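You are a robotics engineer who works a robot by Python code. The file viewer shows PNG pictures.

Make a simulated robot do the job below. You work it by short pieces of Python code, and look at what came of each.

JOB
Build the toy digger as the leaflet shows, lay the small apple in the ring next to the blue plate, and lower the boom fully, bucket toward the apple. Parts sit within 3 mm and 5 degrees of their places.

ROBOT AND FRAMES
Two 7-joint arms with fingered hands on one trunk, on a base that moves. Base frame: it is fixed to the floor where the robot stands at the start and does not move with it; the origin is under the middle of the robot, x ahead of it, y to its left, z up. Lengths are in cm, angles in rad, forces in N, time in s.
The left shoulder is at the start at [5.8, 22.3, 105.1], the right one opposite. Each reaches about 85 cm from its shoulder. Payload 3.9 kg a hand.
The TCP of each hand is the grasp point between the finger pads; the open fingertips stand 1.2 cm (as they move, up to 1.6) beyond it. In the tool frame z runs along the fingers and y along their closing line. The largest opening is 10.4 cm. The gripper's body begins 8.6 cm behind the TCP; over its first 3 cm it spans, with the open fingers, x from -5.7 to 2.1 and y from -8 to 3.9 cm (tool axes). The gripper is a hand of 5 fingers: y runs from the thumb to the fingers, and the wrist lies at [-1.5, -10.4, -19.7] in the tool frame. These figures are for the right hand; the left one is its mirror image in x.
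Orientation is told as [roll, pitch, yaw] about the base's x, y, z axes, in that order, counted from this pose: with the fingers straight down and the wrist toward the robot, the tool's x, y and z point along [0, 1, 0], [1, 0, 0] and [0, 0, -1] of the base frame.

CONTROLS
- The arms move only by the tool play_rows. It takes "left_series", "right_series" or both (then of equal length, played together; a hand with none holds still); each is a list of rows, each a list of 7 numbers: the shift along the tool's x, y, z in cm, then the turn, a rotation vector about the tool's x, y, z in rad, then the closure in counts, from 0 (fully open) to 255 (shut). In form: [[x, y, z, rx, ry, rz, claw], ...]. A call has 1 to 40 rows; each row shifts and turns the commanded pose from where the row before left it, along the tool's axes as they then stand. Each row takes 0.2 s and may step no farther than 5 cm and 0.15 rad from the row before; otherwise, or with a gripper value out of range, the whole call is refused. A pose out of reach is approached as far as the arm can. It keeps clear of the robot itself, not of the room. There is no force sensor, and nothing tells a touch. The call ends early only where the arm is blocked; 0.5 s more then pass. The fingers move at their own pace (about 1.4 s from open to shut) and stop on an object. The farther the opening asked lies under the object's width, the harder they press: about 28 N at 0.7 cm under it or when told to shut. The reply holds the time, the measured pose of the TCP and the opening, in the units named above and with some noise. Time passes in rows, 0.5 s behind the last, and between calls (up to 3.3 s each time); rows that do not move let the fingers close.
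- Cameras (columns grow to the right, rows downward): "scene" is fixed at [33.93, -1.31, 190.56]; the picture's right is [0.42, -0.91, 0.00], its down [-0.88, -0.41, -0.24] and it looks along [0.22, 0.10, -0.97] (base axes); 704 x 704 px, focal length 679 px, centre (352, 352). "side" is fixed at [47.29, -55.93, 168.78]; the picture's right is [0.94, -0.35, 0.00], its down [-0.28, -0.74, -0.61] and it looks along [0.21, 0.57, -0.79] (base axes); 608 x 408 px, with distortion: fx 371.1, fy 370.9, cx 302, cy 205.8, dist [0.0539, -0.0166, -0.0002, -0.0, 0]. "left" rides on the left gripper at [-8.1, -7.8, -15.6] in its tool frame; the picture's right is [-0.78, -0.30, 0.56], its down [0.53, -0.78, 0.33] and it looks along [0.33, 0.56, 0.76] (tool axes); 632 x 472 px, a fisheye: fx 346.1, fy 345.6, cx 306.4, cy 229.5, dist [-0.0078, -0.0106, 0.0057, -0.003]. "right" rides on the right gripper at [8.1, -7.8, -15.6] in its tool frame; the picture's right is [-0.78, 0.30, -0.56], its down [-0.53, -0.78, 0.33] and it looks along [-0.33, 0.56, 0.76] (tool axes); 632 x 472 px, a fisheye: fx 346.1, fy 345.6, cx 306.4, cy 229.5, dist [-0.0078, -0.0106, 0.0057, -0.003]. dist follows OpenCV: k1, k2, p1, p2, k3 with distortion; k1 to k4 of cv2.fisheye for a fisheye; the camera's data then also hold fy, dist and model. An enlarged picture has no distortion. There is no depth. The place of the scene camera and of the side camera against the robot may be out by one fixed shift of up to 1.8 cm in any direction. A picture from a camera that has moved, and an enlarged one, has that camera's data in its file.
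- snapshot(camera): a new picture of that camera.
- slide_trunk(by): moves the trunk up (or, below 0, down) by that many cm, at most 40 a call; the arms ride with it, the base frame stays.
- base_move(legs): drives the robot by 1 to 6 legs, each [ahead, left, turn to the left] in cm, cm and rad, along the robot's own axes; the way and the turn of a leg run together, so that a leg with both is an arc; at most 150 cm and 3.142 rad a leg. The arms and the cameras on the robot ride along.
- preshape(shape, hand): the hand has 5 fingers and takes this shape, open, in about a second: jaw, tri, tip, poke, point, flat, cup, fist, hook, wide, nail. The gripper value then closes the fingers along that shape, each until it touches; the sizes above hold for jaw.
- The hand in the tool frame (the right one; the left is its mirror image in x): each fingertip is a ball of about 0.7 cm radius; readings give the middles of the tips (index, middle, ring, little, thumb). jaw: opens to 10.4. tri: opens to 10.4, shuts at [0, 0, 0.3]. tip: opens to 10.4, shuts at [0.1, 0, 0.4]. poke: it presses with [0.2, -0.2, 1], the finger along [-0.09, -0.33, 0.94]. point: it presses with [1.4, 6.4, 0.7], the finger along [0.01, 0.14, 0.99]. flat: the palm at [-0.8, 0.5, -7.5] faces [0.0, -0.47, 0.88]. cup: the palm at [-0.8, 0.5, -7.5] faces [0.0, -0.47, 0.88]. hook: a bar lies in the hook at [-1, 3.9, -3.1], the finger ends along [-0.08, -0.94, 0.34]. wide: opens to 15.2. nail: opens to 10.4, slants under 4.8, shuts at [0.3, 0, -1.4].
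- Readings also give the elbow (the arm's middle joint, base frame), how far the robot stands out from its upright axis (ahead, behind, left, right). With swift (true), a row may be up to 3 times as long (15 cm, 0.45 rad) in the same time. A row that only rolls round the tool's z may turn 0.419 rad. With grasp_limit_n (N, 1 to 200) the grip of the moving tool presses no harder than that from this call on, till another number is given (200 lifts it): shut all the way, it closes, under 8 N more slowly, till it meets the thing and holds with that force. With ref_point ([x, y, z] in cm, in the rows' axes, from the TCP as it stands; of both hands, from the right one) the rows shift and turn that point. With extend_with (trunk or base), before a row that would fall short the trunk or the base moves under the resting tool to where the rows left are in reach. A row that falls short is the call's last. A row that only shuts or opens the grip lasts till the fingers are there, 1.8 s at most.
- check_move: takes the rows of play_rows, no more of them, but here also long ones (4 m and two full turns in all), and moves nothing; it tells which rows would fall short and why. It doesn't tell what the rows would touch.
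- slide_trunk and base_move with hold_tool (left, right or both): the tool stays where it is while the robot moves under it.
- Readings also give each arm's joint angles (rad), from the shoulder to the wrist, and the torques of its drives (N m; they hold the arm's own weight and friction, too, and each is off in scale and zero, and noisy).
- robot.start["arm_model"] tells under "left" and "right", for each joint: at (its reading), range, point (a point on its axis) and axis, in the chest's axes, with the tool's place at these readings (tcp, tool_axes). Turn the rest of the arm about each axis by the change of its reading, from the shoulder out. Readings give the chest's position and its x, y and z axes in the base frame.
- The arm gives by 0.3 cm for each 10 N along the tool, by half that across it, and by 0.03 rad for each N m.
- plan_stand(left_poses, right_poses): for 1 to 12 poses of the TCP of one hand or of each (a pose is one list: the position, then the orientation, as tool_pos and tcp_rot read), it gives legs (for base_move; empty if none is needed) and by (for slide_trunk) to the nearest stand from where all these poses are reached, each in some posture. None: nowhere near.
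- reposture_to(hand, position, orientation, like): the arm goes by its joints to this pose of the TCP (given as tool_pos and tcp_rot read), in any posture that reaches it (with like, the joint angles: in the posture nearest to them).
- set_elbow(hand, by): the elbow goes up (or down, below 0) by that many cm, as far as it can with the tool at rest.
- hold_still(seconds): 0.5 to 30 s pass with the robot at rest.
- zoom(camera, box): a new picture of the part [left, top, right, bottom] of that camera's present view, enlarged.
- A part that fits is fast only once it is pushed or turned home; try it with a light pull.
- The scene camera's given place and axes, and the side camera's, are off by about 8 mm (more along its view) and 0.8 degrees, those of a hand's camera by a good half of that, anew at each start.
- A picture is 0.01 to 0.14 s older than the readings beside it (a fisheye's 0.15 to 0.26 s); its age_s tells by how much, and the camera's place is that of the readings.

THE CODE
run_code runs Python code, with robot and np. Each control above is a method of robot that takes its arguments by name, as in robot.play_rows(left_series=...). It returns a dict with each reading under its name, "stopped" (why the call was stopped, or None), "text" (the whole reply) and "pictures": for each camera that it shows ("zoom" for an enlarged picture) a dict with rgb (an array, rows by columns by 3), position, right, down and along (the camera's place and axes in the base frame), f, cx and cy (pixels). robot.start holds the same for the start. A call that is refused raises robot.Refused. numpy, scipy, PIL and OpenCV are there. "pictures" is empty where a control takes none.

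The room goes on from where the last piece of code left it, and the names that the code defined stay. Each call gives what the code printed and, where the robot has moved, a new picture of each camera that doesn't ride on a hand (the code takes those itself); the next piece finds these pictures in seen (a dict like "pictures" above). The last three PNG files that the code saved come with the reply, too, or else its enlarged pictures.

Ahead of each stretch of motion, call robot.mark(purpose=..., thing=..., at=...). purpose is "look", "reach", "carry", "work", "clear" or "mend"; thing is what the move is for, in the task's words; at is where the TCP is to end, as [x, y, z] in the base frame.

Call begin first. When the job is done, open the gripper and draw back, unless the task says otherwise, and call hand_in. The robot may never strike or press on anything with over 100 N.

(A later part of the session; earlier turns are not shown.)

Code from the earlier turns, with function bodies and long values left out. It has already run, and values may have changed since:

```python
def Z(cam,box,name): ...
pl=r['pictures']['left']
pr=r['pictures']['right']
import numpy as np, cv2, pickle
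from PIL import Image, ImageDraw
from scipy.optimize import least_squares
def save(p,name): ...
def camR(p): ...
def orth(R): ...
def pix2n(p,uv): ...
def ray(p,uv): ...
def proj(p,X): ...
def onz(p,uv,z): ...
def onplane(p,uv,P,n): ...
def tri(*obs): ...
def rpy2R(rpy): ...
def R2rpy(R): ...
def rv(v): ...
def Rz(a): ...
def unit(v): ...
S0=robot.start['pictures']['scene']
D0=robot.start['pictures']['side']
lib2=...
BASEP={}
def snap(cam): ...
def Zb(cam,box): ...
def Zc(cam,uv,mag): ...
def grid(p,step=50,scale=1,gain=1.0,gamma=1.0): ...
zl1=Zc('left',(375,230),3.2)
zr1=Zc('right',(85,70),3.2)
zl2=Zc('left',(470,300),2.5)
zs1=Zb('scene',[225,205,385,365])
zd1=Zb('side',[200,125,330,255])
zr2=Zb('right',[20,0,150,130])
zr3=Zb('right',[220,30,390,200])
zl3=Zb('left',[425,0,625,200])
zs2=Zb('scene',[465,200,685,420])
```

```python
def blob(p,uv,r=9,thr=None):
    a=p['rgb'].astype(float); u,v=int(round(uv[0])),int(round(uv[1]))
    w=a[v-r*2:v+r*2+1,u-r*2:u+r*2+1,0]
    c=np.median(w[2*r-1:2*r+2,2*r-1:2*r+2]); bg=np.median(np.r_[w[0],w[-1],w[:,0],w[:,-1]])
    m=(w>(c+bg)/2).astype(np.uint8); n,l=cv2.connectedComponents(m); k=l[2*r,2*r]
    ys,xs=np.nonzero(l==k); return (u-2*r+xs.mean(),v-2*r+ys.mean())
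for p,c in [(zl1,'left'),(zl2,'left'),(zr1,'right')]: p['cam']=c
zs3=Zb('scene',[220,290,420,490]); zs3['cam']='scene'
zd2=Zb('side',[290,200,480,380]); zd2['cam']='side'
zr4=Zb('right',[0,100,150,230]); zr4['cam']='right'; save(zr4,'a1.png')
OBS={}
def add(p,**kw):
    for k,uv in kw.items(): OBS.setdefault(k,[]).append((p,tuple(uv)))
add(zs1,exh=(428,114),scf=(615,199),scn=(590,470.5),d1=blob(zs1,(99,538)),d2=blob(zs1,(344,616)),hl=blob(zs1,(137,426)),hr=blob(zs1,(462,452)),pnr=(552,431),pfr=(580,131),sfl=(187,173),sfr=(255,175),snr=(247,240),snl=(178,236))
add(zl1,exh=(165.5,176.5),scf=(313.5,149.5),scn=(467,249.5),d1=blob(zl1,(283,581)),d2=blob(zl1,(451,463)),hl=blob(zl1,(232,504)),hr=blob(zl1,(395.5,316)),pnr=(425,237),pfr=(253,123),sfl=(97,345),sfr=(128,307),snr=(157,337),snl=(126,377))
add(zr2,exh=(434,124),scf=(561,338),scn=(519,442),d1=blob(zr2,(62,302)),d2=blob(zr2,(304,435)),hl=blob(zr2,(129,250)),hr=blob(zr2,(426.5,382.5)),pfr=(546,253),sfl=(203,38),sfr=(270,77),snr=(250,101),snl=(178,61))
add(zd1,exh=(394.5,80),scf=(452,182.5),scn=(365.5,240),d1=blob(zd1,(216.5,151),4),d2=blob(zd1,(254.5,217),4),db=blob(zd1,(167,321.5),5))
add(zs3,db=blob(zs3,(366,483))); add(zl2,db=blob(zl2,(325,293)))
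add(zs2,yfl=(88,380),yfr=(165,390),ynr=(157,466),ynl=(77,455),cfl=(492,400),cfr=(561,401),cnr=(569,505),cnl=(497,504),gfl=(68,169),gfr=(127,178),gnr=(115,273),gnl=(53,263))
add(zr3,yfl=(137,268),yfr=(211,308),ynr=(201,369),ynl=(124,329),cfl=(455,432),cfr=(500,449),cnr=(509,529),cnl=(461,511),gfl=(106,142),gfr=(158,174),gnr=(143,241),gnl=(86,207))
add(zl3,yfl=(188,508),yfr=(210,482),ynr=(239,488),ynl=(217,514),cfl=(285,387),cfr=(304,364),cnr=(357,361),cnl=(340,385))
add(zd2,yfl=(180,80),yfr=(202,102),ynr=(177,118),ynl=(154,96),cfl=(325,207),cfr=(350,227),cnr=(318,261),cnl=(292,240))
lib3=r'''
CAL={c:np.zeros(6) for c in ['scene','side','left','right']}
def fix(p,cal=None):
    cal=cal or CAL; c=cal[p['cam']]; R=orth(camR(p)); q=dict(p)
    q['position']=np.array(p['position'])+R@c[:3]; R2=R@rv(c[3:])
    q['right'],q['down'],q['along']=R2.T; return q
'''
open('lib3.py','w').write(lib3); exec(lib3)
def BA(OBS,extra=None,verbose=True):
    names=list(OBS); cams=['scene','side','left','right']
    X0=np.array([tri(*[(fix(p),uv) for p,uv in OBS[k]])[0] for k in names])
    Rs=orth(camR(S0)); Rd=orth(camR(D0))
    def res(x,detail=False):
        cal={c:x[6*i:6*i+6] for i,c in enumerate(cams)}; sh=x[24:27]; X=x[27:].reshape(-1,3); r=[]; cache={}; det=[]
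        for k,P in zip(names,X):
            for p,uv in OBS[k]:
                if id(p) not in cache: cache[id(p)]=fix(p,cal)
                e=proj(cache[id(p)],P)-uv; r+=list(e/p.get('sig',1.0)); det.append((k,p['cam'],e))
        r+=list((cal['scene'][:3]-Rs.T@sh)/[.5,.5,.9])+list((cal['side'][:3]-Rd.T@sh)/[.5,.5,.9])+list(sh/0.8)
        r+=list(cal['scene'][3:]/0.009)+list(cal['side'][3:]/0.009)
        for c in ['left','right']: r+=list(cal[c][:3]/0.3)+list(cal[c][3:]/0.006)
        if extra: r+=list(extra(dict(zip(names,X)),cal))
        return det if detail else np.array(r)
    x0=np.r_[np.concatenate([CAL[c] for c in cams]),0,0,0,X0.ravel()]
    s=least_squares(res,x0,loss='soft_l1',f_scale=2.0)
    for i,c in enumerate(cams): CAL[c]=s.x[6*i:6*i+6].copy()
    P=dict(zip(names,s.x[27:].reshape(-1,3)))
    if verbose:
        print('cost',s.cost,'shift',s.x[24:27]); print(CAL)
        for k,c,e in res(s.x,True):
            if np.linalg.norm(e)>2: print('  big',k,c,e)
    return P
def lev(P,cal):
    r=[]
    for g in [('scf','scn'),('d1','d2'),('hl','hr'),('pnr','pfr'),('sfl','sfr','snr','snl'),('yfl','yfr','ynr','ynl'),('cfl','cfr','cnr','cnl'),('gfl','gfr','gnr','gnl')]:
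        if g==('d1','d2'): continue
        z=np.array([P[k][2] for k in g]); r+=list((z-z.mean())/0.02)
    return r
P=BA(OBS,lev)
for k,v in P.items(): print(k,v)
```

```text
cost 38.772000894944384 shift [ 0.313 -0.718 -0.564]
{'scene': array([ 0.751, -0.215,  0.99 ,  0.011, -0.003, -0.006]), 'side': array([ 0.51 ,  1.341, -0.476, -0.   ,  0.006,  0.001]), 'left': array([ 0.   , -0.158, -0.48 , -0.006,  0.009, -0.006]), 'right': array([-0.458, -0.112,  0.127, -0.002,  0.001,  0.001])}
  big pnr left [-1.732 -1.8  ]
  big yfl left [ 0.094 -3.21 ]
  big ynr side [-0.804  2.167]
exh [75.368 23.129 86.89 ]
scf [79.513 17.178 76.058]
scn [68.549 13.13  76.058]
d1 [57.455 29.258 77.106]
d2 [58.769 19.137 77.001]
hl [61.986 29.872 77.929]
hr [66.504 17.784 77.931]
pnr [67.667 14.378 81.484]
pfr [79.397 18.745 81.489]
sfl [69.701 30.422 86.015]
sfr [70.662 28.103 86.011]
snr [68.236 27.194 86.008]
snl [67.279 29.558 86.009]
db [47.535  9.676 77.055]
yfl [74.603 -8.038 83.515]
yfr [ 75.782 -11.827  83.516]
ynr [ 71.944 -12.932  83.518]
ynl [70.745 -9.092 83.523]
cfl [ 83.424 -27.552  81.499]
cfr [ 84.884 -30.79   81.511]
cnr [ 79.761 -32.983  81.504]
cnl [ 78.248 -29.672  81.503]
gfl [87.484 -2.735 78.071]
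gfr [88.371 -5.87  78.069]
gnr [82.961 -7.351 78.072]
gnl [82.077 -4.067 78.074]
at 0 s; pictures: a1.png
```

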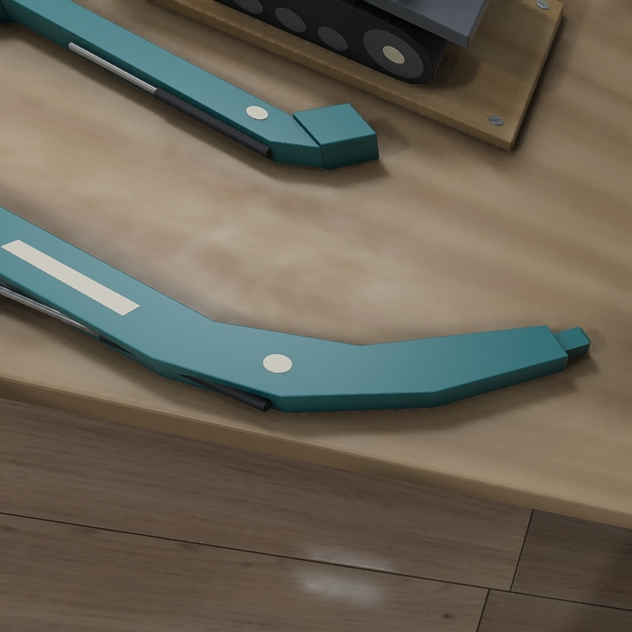

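```python
lib4=r'''
PSI=0.3575
RT=Rz(PSI)
def T2B(X): return np.array(X,float)@RT.T
def B2T(X): return np.array(X,float)@RT
def ortho(p,c,half,z=None,ppc=30,e1=None,e2=None,step=1,gain=1.0,gamma=1.0):
    # view of a plane through c (table frame); e1 = picture right, e2 = picture up
    e1=np.array([0,-1,0.]) if e1 is None else np.array(e1,float); e2=np.array([1,0,0.]) if e2 is None else np.array(e2,float)
    hx,hy=(half,half) if np.isscalar(half) else half
    W=int(2*hx*ppc); H=int(2*hy*ppc)
    xs=(np.arange(W)+.5)/ppc-hx; ys=hy-(np.arange(H)+.5)/ppc
    X=np.array(c,float)+xs[None,:,None]*e1+ys[:,None,None]*e2
    uv=proj(fix(p),T2B(X.reshape(-1,3))).reshape(H,W,2).astype(np.float32)
    im=cv2.remap(p['rgb'].astype(np.uint8),uv[...,0],uv[...,1],cv2.INTER_CUBIC)
    im=np.clip(255*(np.clip(im*gain/255.,0,1))**gamma,0,255).astype(np.uint8)
    I=Image.fromarray(im); d=ImageDraw.Draw(I)
    c1=np.dot(c,e1); c2=np.dot(c,e2); s1=np.sign(e1[np.argmax(abs(e1))]); s2=np.sign(e2[np.argmax(abs(e2))])
    gx=np.arange(np.ceil((c1-hx)/step)*step,c1+hx,step); gy=np.arange(np.ceil((c2-hy)/step)*step,c2+hy,step)
    for g in gx:
        x=(g-c1+hx)*ppc-.5; d.line([(x,0),(x,6)],fill=(255,255,0)); d.text((x+2,6),'%g'%(g*s1),fill=(255,255,0))
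        for h in gy: y=(hy-(h-c2))*ppc-.5; d.point([(x,y),(x+1,y),(x-1,y),(x,y+1),(x,y-1)],fill=(255,255,0))
    for h in gy:
        y=(hy-(h-c2))*ppc-.5; d.text((2,y-5),'%g'%(h*s2),fill=(255,255,0))
    return np.array(I)
def TZ(p,uv,z): return B2T(onz(fix(p),uv,z))
def TT(*obs):
    X,e=tri(*[(fix(p),uv) for p,uv in obs]); return B2T(X),e
def look(cam,XT,mag=6):
    p=snap(cam); p['cam']=cam; uv=proj(fix(p),T2B(XT))
    H,W=p['rgb'].shape[:2]; h=max(W,H)/mag/2
    hv=h*H/W if cam=='side' else h
    u=min(max(uv[0],h),W-h); v=min(max(uv[1],hv),H-hv)
    z=Zb(cam,[round(u-h),round(v-hv),round(u+h),round(v+hv)]); z['cam']=cam; return z
'''
open('lib4.py','w').write(lib4); exec(lib4)
S0['cam']='scene'; D0['cam']='side'; pl['cam']='left'; pr['cam']='right'
for k,v in P.items(): print(k,B2T(v))
save(ortho(S0,[70,-10,75],(70,50),ppc=8,step=10),'a1.png')
save(ortho(zs3,[50,-6,77.0],(17,8),ppc=35,step=2),'a2.png')
save(ortho(zl2,[50,-6,77.0],(17,8),ppc=35,step=2),'a3.png')
```

```text
exh [78.696 -4.707 86.89 ]
scf [ 80.497 -11.733  76.058]
scn [ 68.809 -11.688  76.058]
d1 [64.061  7.302 77.106]
d2 [61.75  -2.638 77.001]
hl [68.521  6.293 77.929]
hr [68.523 -6.613 77.931]
pnr [ 68.42  -10.21   81.484]
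pfr [ 80.937 -10.224  81.489]
sfl [75.939  4.108 86.015]
sfr [76.029  1.599 86.011]
snr [73.438  1.597 86.008]
snl [73.368  4.146 86.009]
db [47.916 -7.569 77.055]
yfl [ 67.074 -33.636  83.515]
yfr [ 66.852 -37.597  83.516]
ynr [ 62.87  -37.29   83.518]
ynl [ 63.091 -33.273  83.523]
cfl [ 68.509 -55.003  81.499]
cfr [ 68.743 -58.547  81.511]
cnr [ 63.177 -58.808  81.504]
cnl [ 62.917 -55.178  81.503]
gfl [ 80.996 -33.175  78.071]
gfr [ 80.729 -36.423  78.069]
gnr [ 75.143 -35.917  78.072]
gnl [ 75.464 -32.531  78.074]
at 0 s; pictures: a1.png, a2.png, a3.png
```

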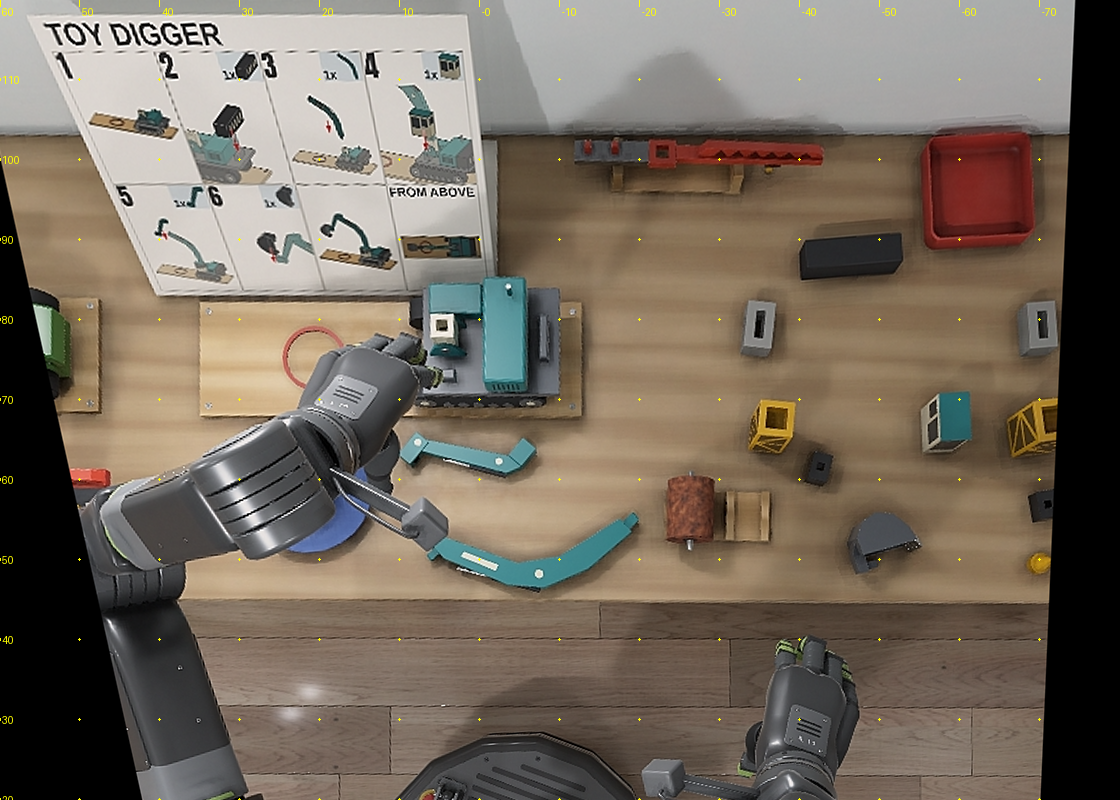

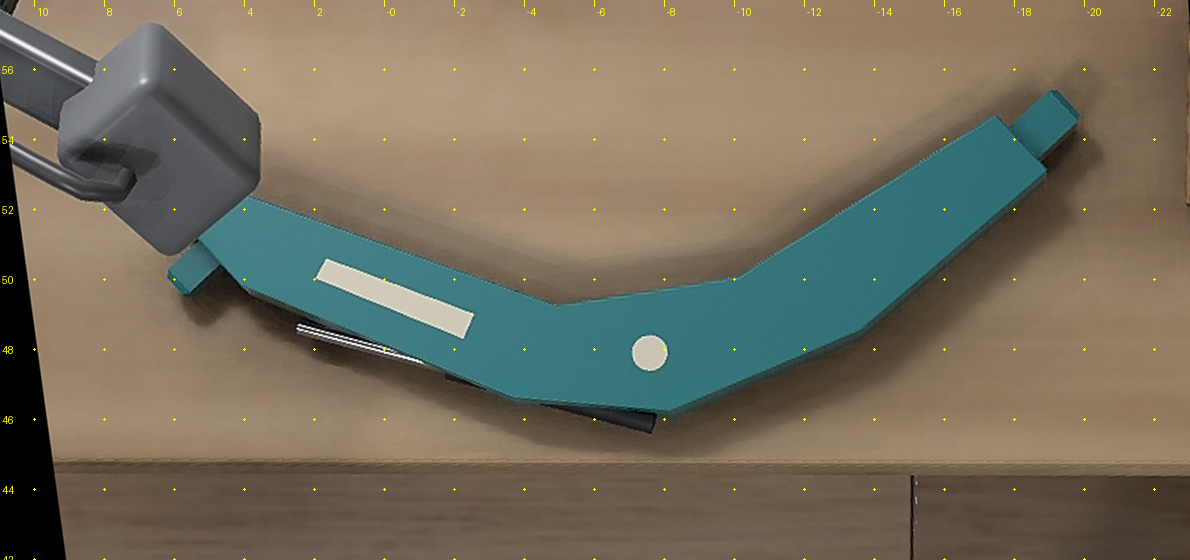

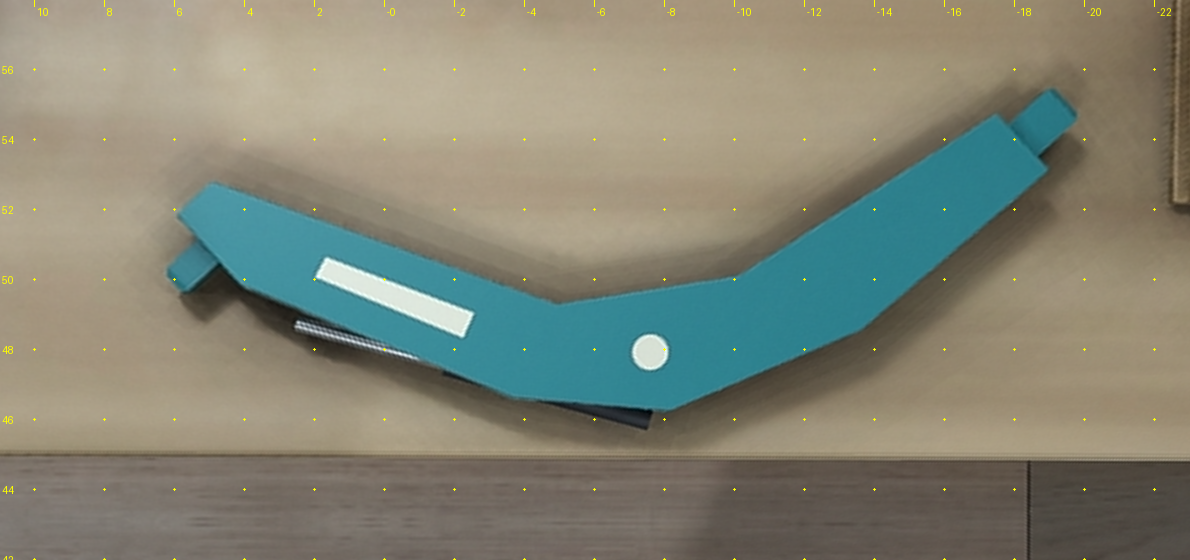

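```python
zsA=look('scene',[74.7,-2,83]); zlA=look('left',[74.7,-2,83]); zrA=look('right',[74.7,-2,83]); zdA=look('side',[74.7,-2,83])
print(zsA['f'],zlA['f'],zrA['f'],zdA['f'])
def hcat(*a):
    H=max(x.shape[0] for x in a); return np.hstack([np.pad(x,((0,H-x.shape[0]),(0,4),(0,0))) for x in a])
def vcat(*a):
    W=max(x.shape[1] for x in a); return np.vstack([np.pad(x,((0,4),(0,W-x.shape[1]),(0,0))) for x in a])
save(vcat(hcat(*[ortho(z,[74.7,2.9,86.01],2.2,ppc=100,step=.5) for z in (zsA,zlA)]),hcat(*[ortho(z,[74.7,2.9,86.01],2.2,ppc=100,step=.5) for z in (zrA,zdA)])),'a1.png')
save(hcat(*[ortho(z,[74.7,-8.2,82.7],(3,7.5),ppc=55,step=1,gamma=.7) for z in (zsA,zlA,zrA,zdA)]),'a2.png')
save(hcat(*[ortho(z,[70.2,3,82.7],(2.5,3),ppc=70,step=1,gamma=.7) for z in (zsA,zlA,zrA,zdA)]),'a3.png')
```

```text
4053.0 2006.5 811.6 2215.2
at 0 s; pictures: a1.png, a2.png, a3.png
```

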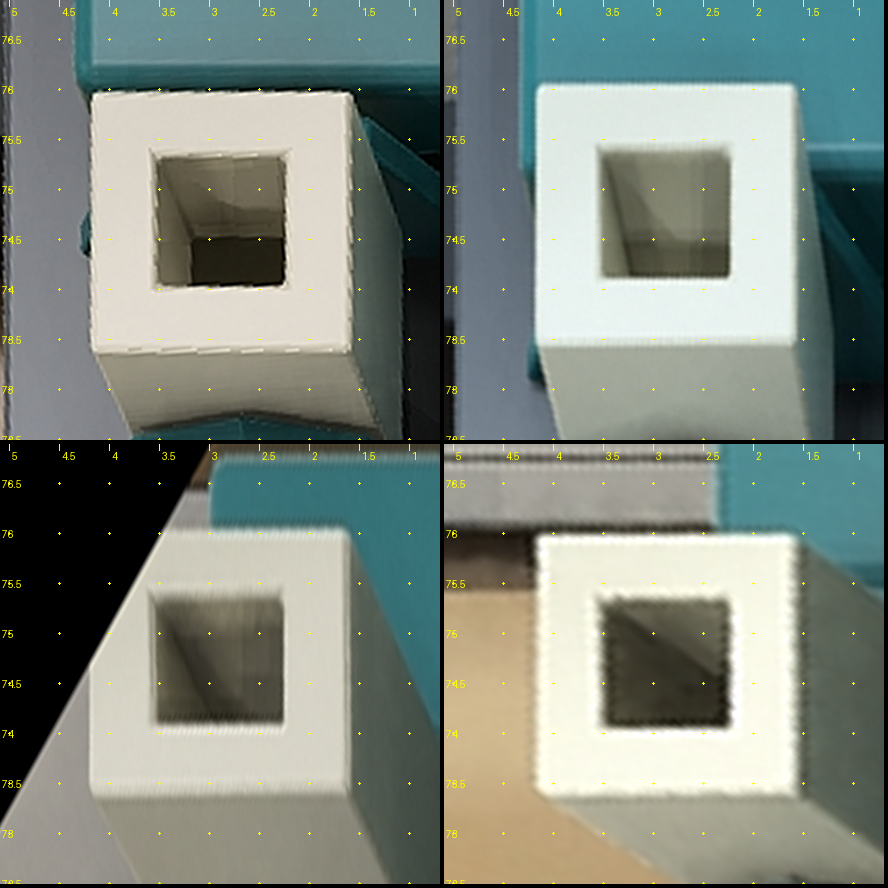

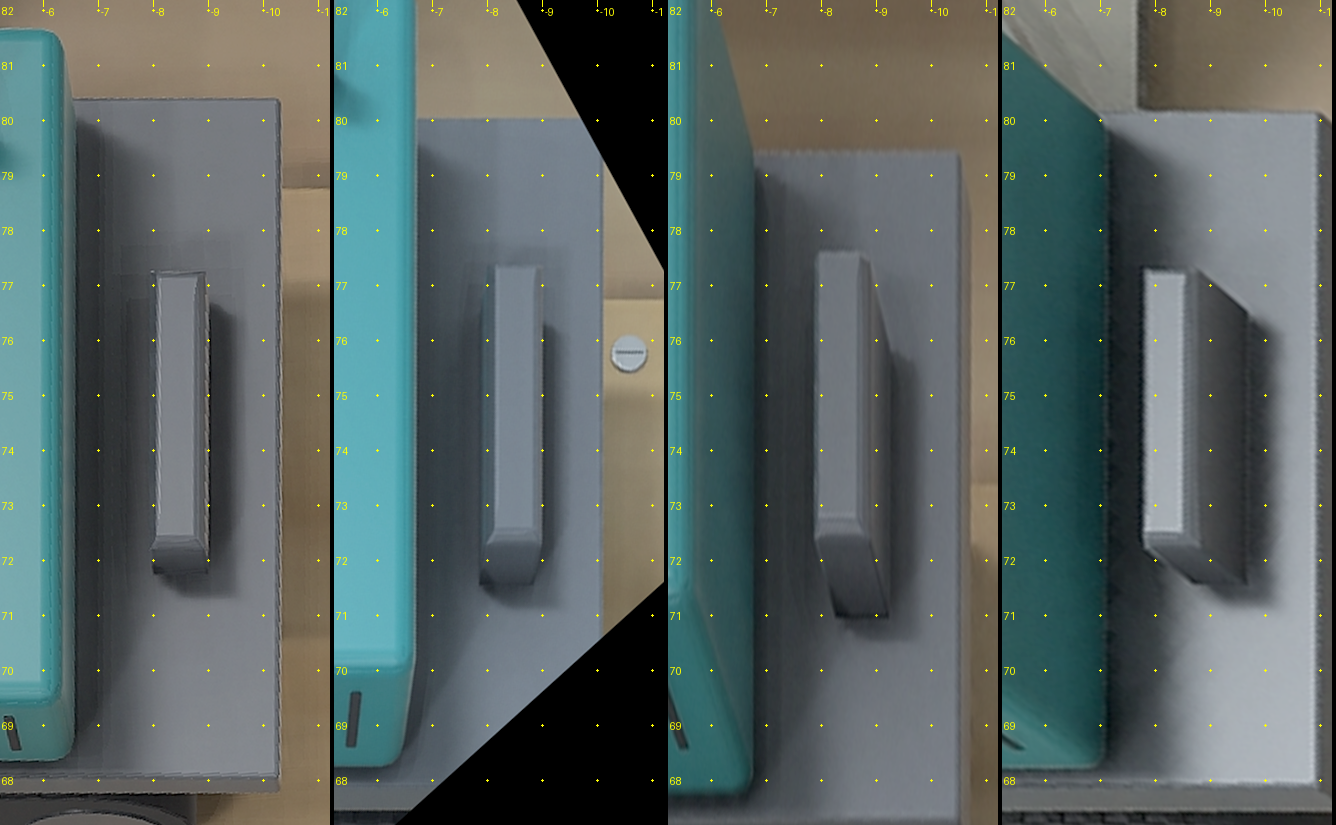

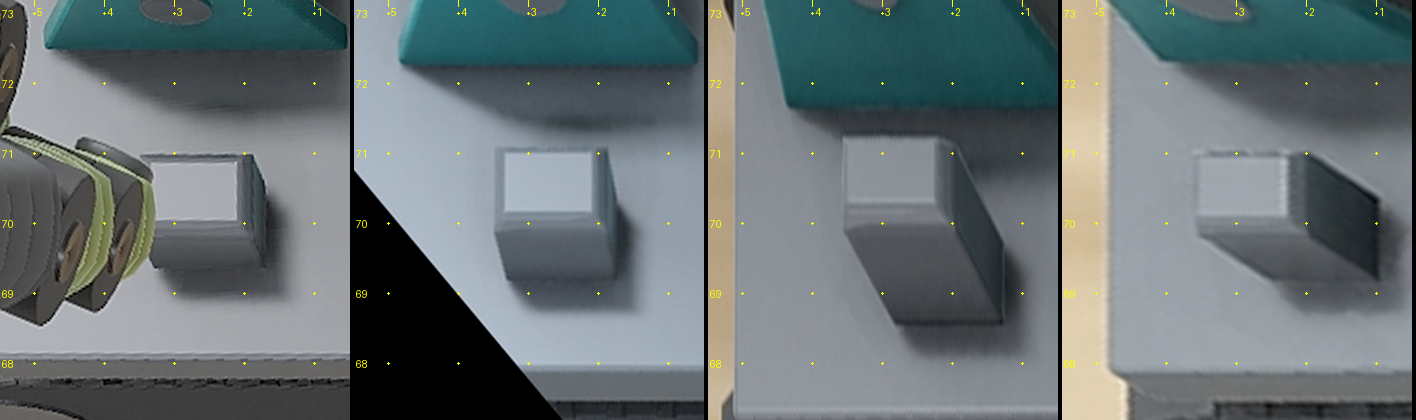

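```python
zsC=look('scene',[87,-45,77]); zrC=look('right',[87,-45,77]); zdC=look('side',[87,-45,77]); zlC=look('left',[87,-45,77])
save(vcat(hcat(grid(zsC,gamma=.5),grid(zrC,gamma=.5)),hcat(grid(zdC,gamma=.5))),'a1.png')
zsK=look('scene',[66,-57,78]); zrK=look('right',[66,-57,78]); zdK=look('side',[66,-57,78])
save(vcat(hcat(grid(zsK,gamma=.7),grid(zrK,gamma=.7)),hcat(grid(zdK,gamma=.7))),'a2.png')
zsB=look('scene',[52,-50,77]); zrB=look('right',[52,-50,77]); zdB=look('side',[52,-50,77]); zlB=look('left',[52,-50,77])
save(vcat(hcat(grid(zsB,gamma=.6),grid(zrB,gamma=.6)),hcat(grid(zdB,gamma=.6),grid(zlB,gamma=.6))),'a3.png')
```

```text
at 0 s; pictures: a1.png, a2.png, a3.png
```

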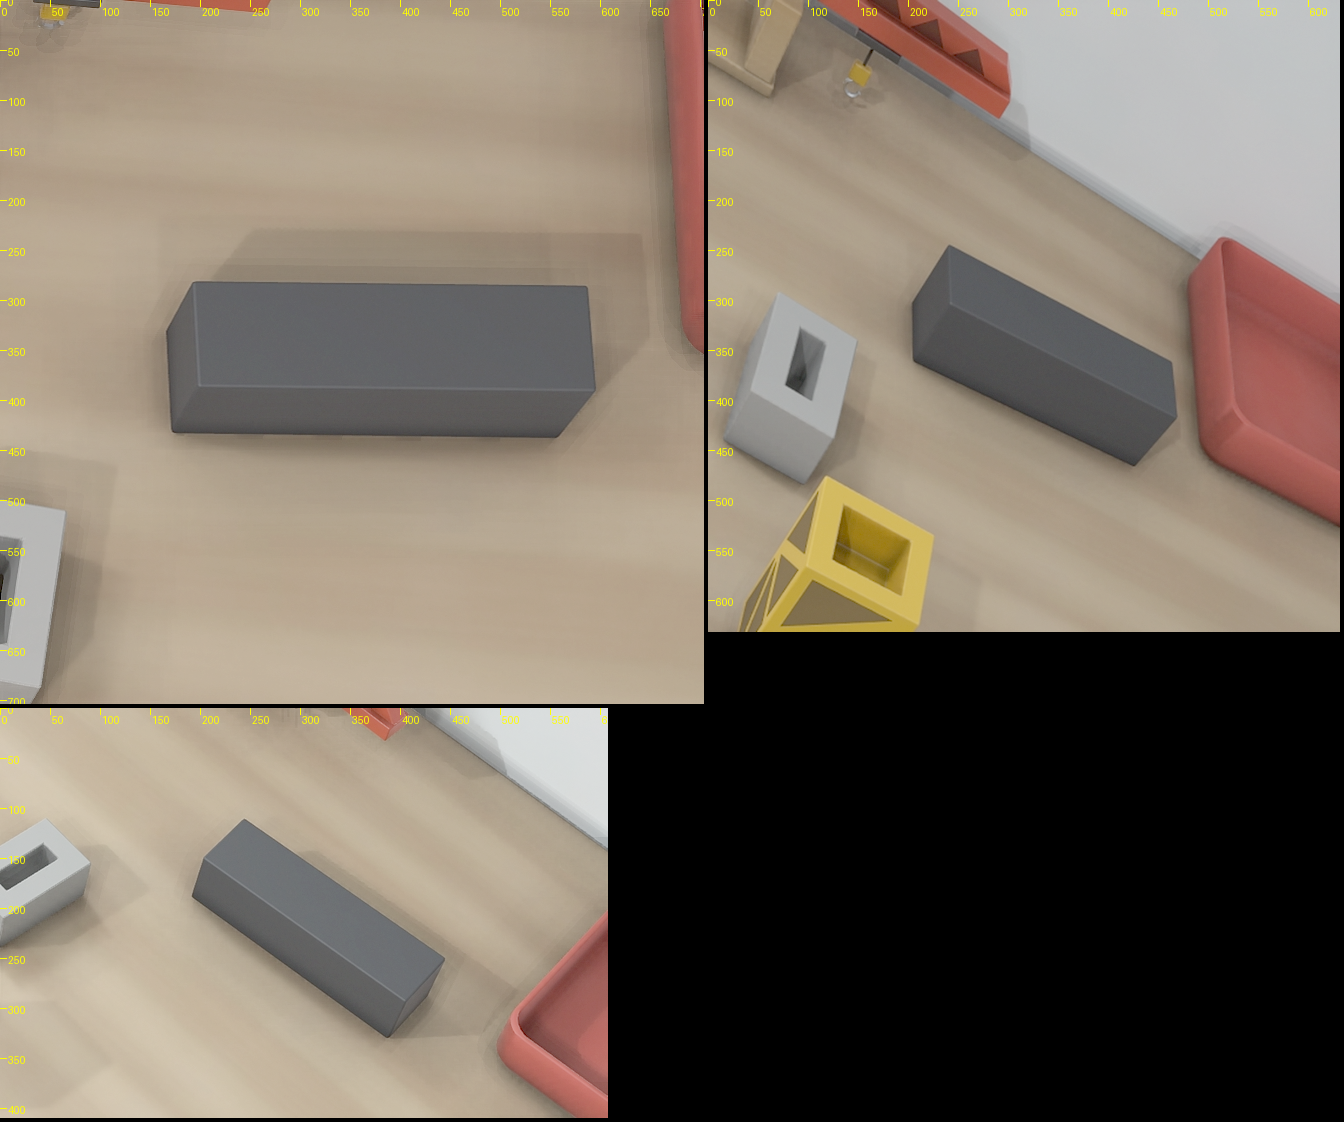

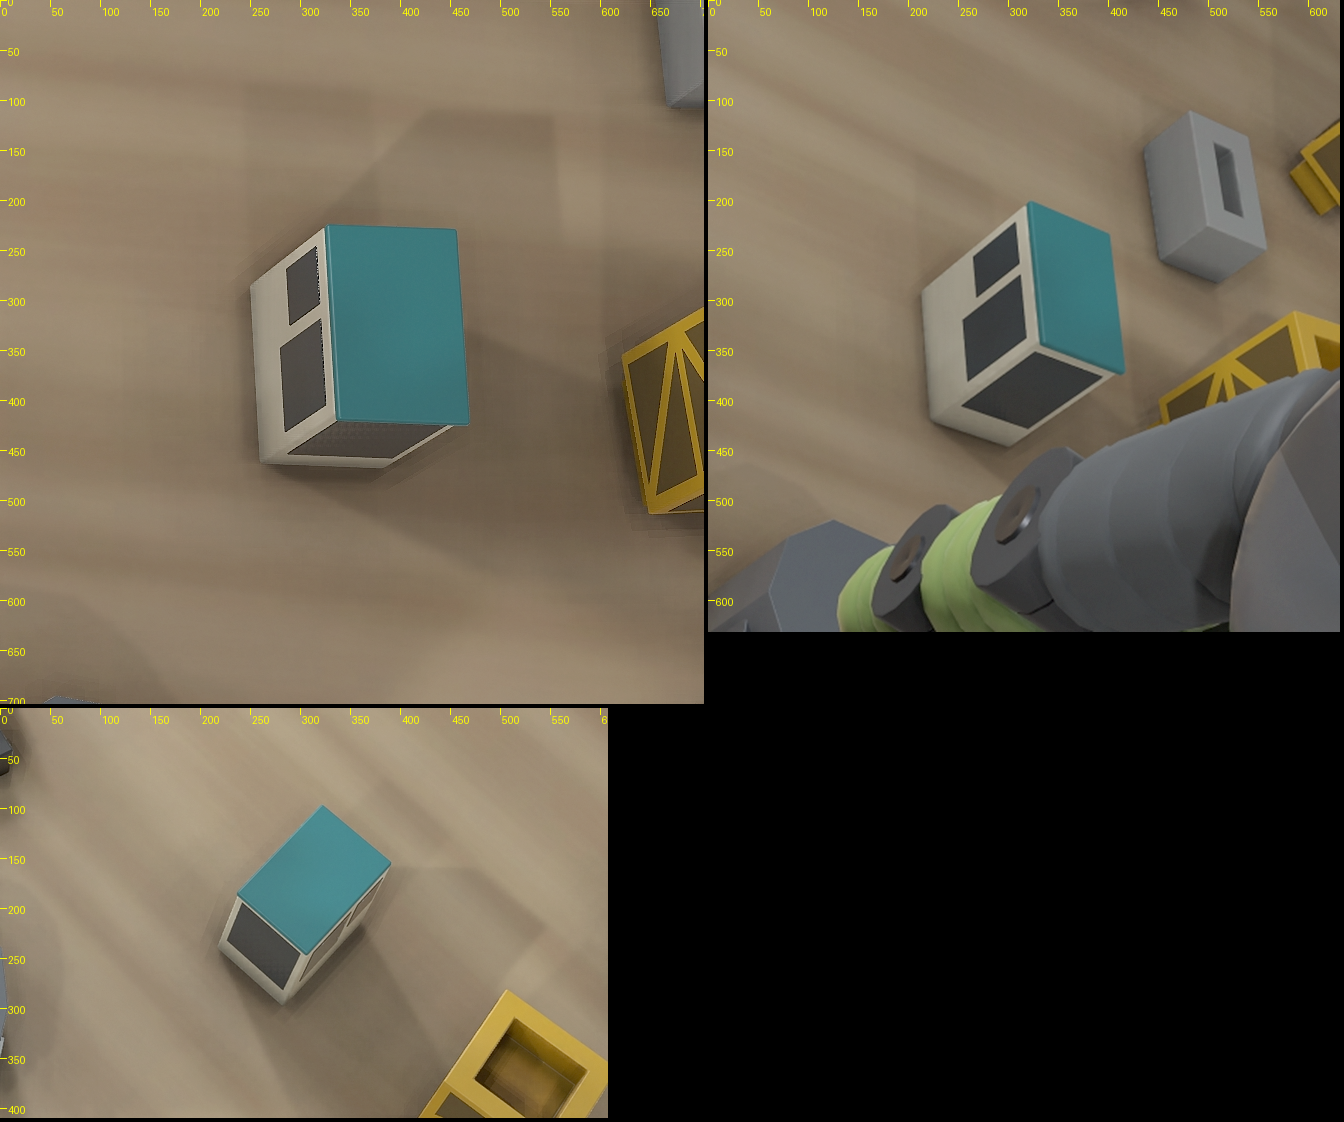

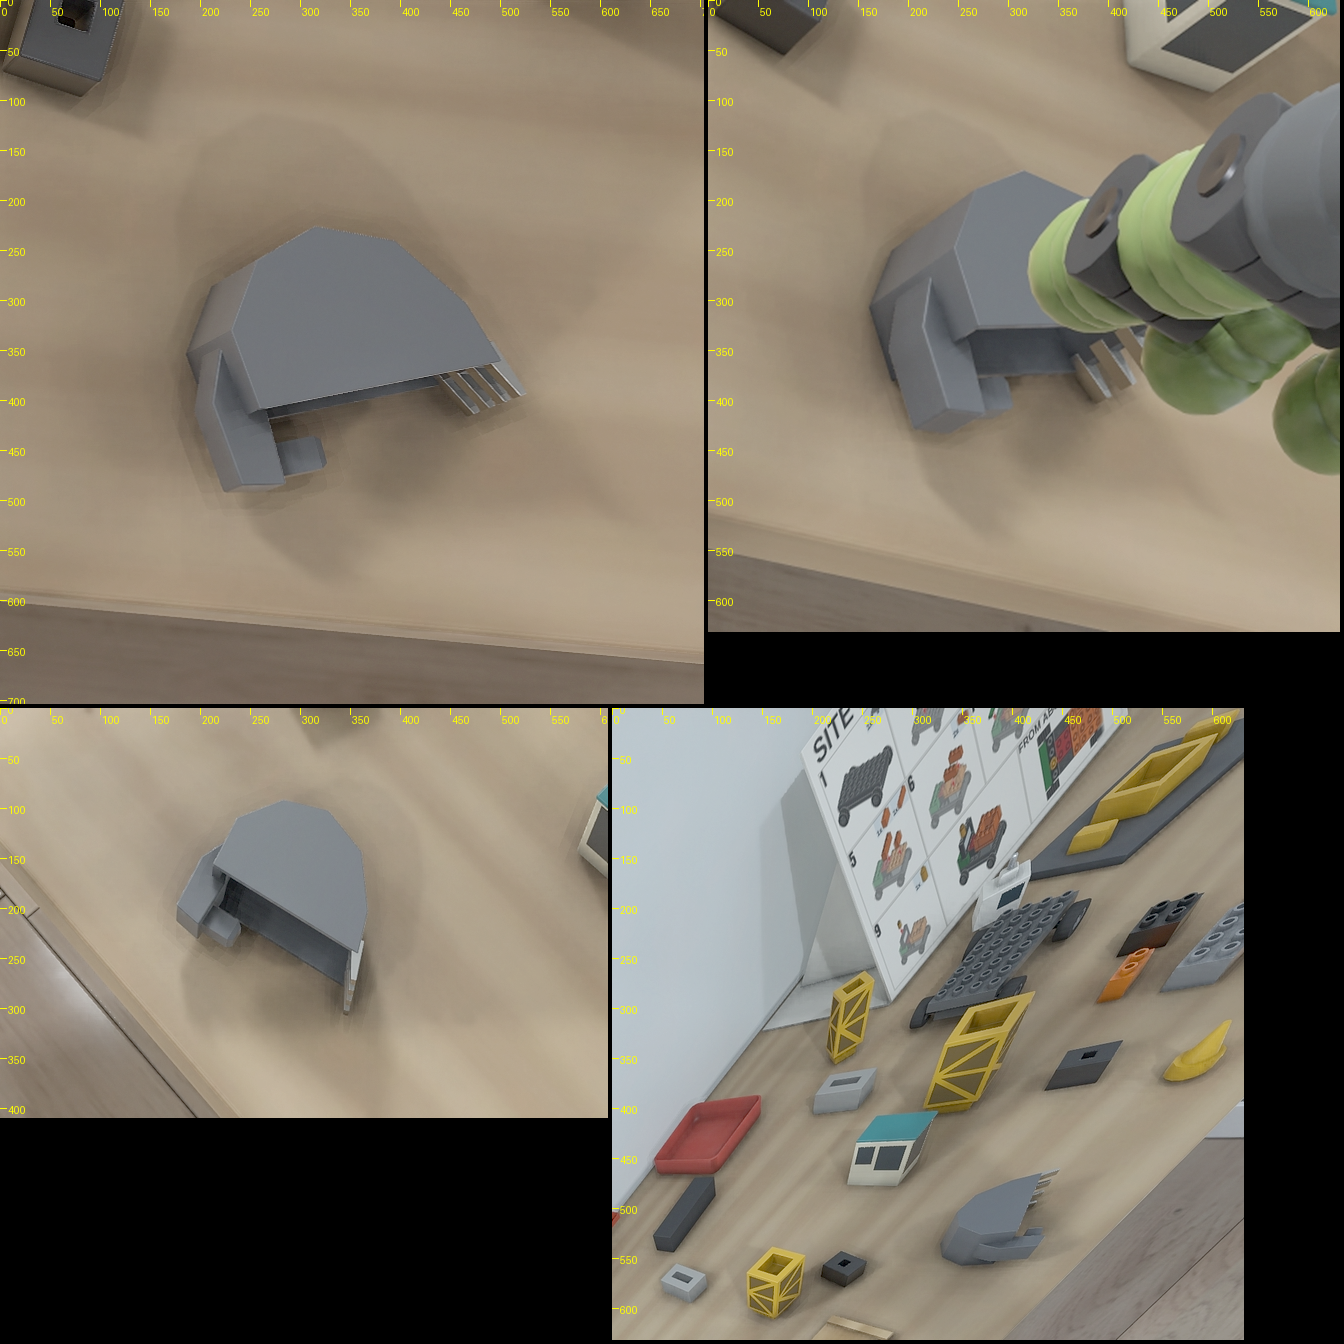

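```python
cw={}
cw['fl']=TT((zsC,(193,282)),(zrC,(949-708,245)),(zdC,(244,819-708)))
cw['fr']=TT((zsC,(587,286)),(zrC,(1172-708,362)),(zdC,(445,959-708)))
cw['nr']=TT((zsC,(595,390)),(zrC,(1177-708,418)),(zdC,(405,1000-708)))
cw['nl']=TT((zsC,(199,385)),(zrC,(951-708,303)),(zdC,(204,859-708)))
cw['bnl']=TT((zsC,(172,432)),(zrC,(913-708,361)),(zdC,(192,896-708)))
cw['bnr']=TT((zsC,(557,437)),(zrC,(1135-708,466)),(zdC,(388,1037-708)))
for k,v in cw.items(): print('cw',k,v)
cb={}
cb['fl']=TT((zsK,(326,225)),(zrK,(1030-708,201)),(zdK,(323,805-708)))
cb['fr']=TT((zsK,(457,229)),(zrK,(1110-708,233)),(zdK,(391,863-708)))
cb['nr']=TT((zsK,(470,424)),(zrK,(1125-708,373)),(zdK,(307,954-708)))
cb['nl']=TT((zsK,(338,419)),(zrK,(1040-708,344)),(zdK,(237,894-708)))
cb['bnl']=TT((zsK,(260,462)),(zrK,(930-708,420)),(zdK,(218,947-708)))
cb['bnr']=TT((zsK,(385,468)),(zrK,(1012-708,447)),(zdK,(284,1004-708)))
cb['bfl']=TT((zsK,(250,285)),(zrK,(921-708,292)))
for k,v in cb.items(): print('cab',k,v)
bk={}
bk['A']=TT((zsB,(258,410)),(zrB,(976-708,327)),(zdB,(214,867-708)))
bk['B']=TT((zsB,(232,329)),(zrB,(955-708,247)),(zdB,(237,818-708)))
bk['C']=TT((zsB,(257,260)),(zrB,(974-708,191)),(zdB,(283,800-708)))
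bk['D']=TT((zsB,(316,226)),(zrB,(1024-708,171)),(zdB,(329,811-708)))
bk['E']=TT((zsB,(396,241)),(zdB,(360,850-708)))
bk['F']=TT((zsB,(466,303)),(zdB,(367,908-708)))
bk['G']=TT((zsB,(501,361)),(zdB,(358,951-708)))
bk['br1']=TT((zsB,(243,485)),(zrB,(947-708,421)),(zdB,(177,905-708)))
bk['br2']=TT((zsB,(214,404)),(zrB,(925-708,325)))
bk['br3']=TT((zsB,(284,483)),(zrB,(985-708,416)),(zdB,(197,923-708)))
for k,v in bk.items(): print('bk',k,v)
zsS=look('scene',[62,1,77]); zlS=look('left',[62,1,77],4); zdS=look('side',[62,1,77]); zrS=look('right',[62,1,77])
save(vcat(ortho(zsS,[62.5,1.5,77.08],(9.5,4.2),ppc=60,gamma=.8),ortho(zlS,[62.5,1.5,77.08],(9.5,4.2),ppc=60,gamma=.8)),'a1.png')
save(vcat(hcat(grid(zdS),grid(zrS))),'a2.png')
zdP=look('side',[62,22,78],5); zlP=look('left',[62,22,78],3); 
save(hcat(grid(zdP),grid(zlP)),'a3.png')
```

```text
cw fl (array([ 88.007, -39.889,  78.688]), array([0.033, 0.023, 0.037]))
cw fr (array([ 88.828, -51.462,  78.762]), array([0.039, 0.027, 0.059]))
cw nr (array([ 85.499, -51.663,  78.796]), array([0.031, 0.035, 0.021]))
cw nl (array([ 84.719, -40.147,  78.667]), array([0.043, 0.039, 0.068]))
cw bnl (array([ 84.712, -40.149,  75.357]), array([0.024, 0.02 , 0.015]))
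cw bnr (array([ 85.501, -51.685,  75.478]), array([0.031, 0.024, 0.01 ]))
cab fl (array([ 68.541, -55.014,  81.508]), array([0.053, 0.04 , 0.024]))
cab fr (array([ 68.659, -58.547,  81.633]), array([0.031, 0.015, 0.036]))
cab nr (array([ 63.091, -58.808,  81.583]), array([0.02 , 0.025, 0.006]))
cab nl (array([ 62.976, -55.261,  81.382]), array([0.019, 0.02 , 0.011]))
cab bnl (array([ 63.19 , -55.284,  75.488]), array([0.033, 0.034, 0.004]))
cab bnr (array([ 63.272, -58.818,  75.7  ]), array([0.043, 0.081, 0.058]))
cab bfl (array([ 68.527, -55.053,  75.459]), array([0.041, 0.041]))
bk A (array([ 49.79 , -46.645,  79.628]), array([0.047, 0.032, 0.024]))
bk B (array([ 51.849, -45.827,  79.857]), array([0.032, 0.026, 0.012]))
bk C (array([ 53.82 , -46.499,  79.749]), array([0.029, 0.048, 0.025]))
bk D (array([ 54.902, -48.095,  79.808]), array([0.023, 0.037, 0.016]))
bk E (array([ 54.635, -50.168,  80.035]), array([0.007, 0.007]))
bk F (array([ 53.12 , -52.058,  80.04 ]), array([0.02, 0.02]))
bk G (array([ 51.649, -53.03 ,  79.934]), array([0.031, 0.031]))
bk br1 (array([ 47.803, -46.591,  78.365]), array([0.095, 0.231, 0.141]))
bk br2 (array([ 49.987, -45.695,  78.67 ]), array([0.006, 0.006]))
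bk br3 (array([ 47.974, -47.667,  78.548]), array([0.057, 0.084, 0.027]))
at 0 s; pictures: a1.png, a2.png, a3.png
```

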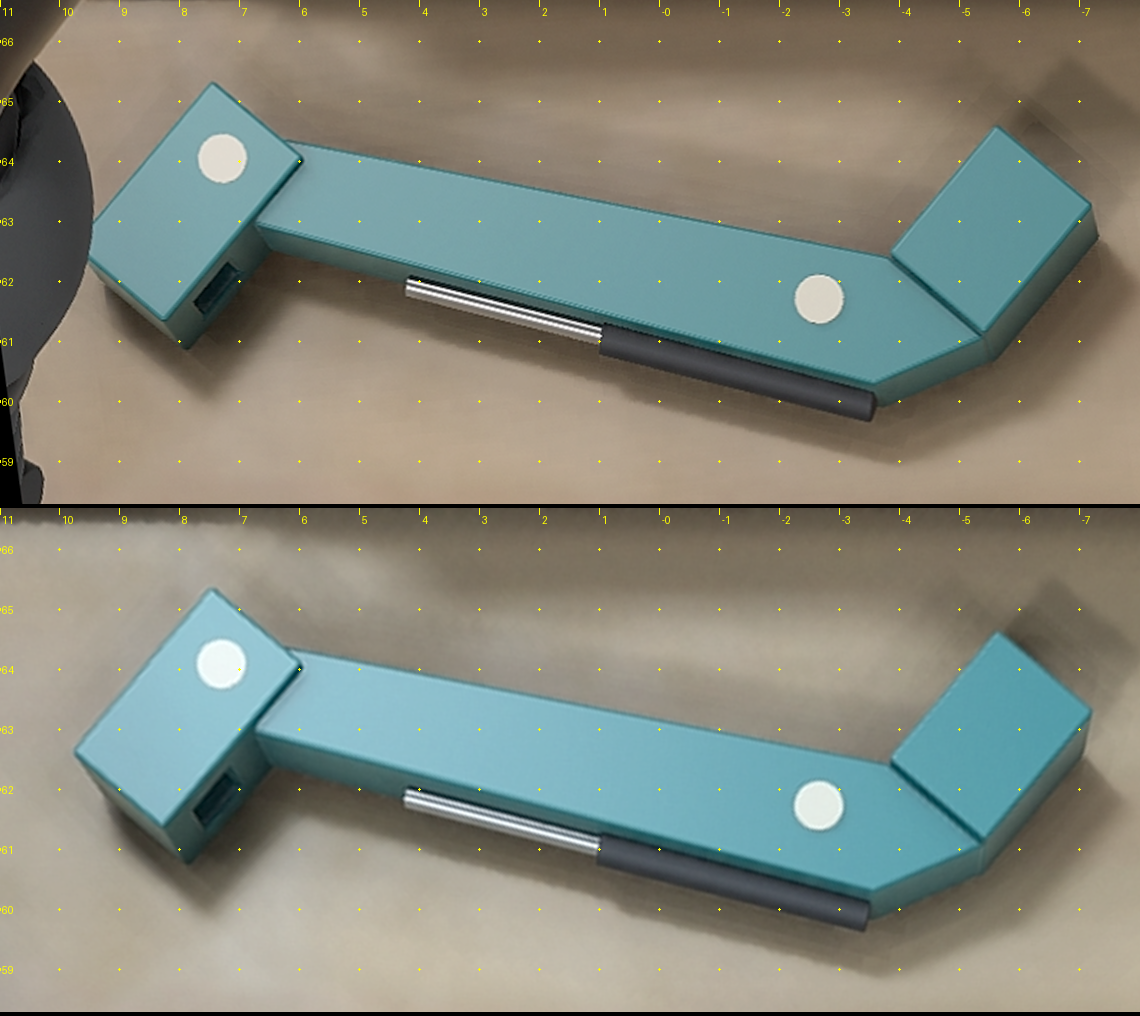

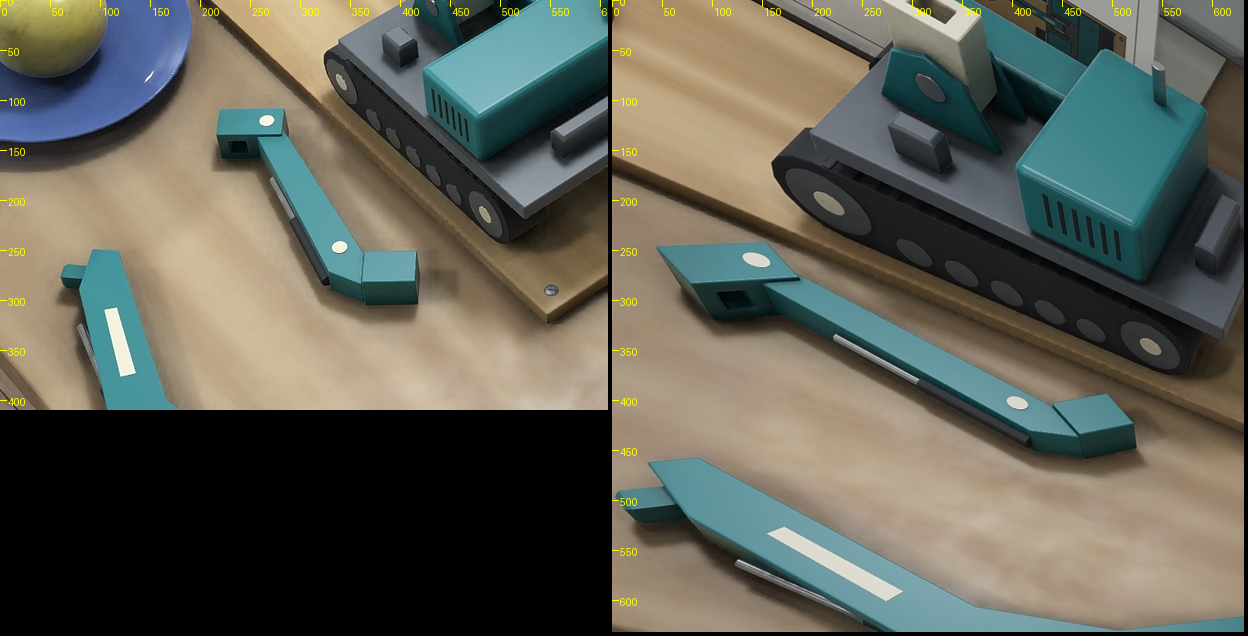

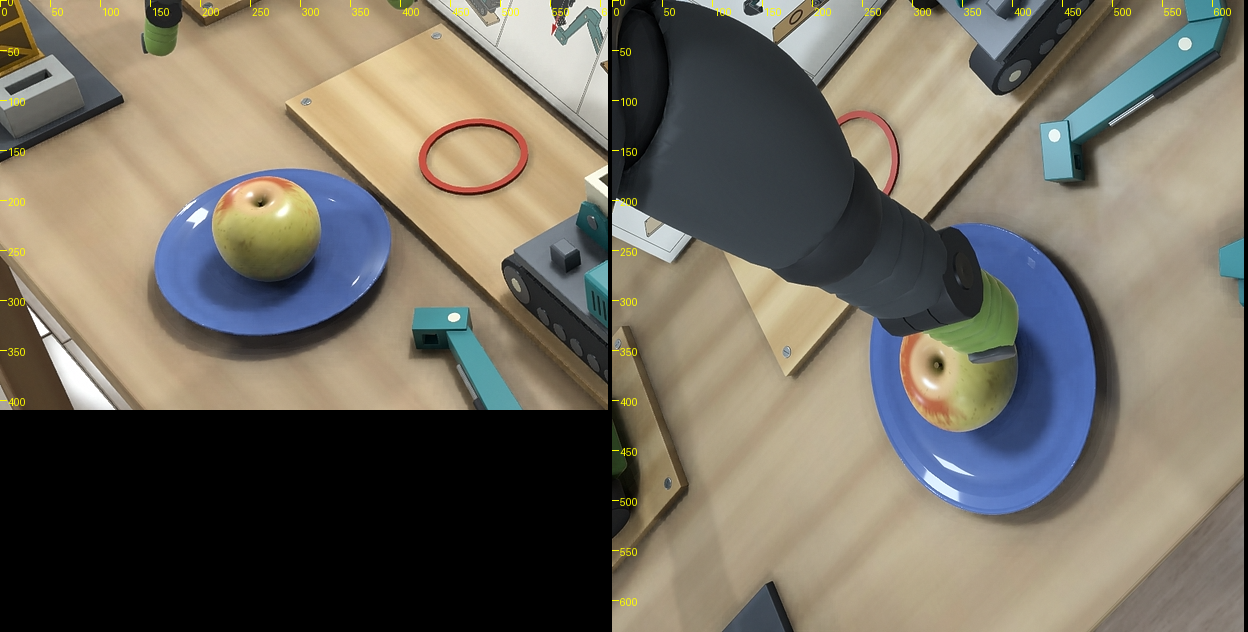

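```python
zb=Zb('side',[0,150,300,408]); zb['cam']='side'; save(grid(zb,gamma=.7,scale=1.5),'a1.png')
zb2=Zb('scene',[130,434,400,704]); zb2['cam']='scene'; save(grid(zb2,gamma=.7),'a2.png')
print('leaflet TL',TT((S0,(36,50)),(D0,(252,28.5))))
print('leaflet TR',TT((S0,(313.5,69)),(D0,(335,78.5)),(pl,(206,106))))
print('leaflet BR',TZ(S0,(314,229),75.1),'BL',TZ(S0,(84,219),75.1))
print('apple top',TT((zdP,(261,202)),(zlP,(937-612,365))))
print('ring',TZ(zdP,(473.5,156),76.2),TZ(zdP,(419,160),76.2),TZ(zdP,(528,153),76.2))
print('plate',TZ(zdP,(155,262),76.5),TZ(zdP,(391,240),76.5))
print('tower2 top',TT((zd2,(402,276)),(zl3,(388,269))))
pose=lambda XT,yawT:[*T2B(XT),0,0,PSI+yawT]
print(robot.plan_stand(right_poses=[pose([86.8,-45.8,78],1.64),pose([74.7,-8.45,84],0)]))
```

```text
leaflet TL (array([ 97.949,  40.31 , 101.408]), array([0.047, 0.047]))
leaflet TR (array([ 97.792,  -1.992, 102.065]), array([0.179, 0.46 , 0.403]))
leaflet BR [84.292 -2.11  75.1  ] BL [82.639 40.224 75.1  ]
apple top (array([58.783, 21.275, 80.704]), array([0.024, 0.024]))
ring [74.652 20.04  76.2  ] [71.45  22.267 76.2  ] [77.804 17.719 76.2  ]
plate [51.89  25.348 76.5  ] [65.233 16.54  76.5  ]
tower2 top (array([ 66.056, -65.772,  86.165]), array([0.102, 0.102]))
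{'stopped': None, 'text': 'legs: [[37.5, 0.0, 0.0], [0.0, 0.0, 0.524]]\nby: 0.0', 'legs': [[37.5, 0.0, 0.0], [0.0, 0.0, 0.524]], 'by': 0.0, 'pictures': {}}
at 0 s; pictures: scene, side, a1.png, a2.png
```

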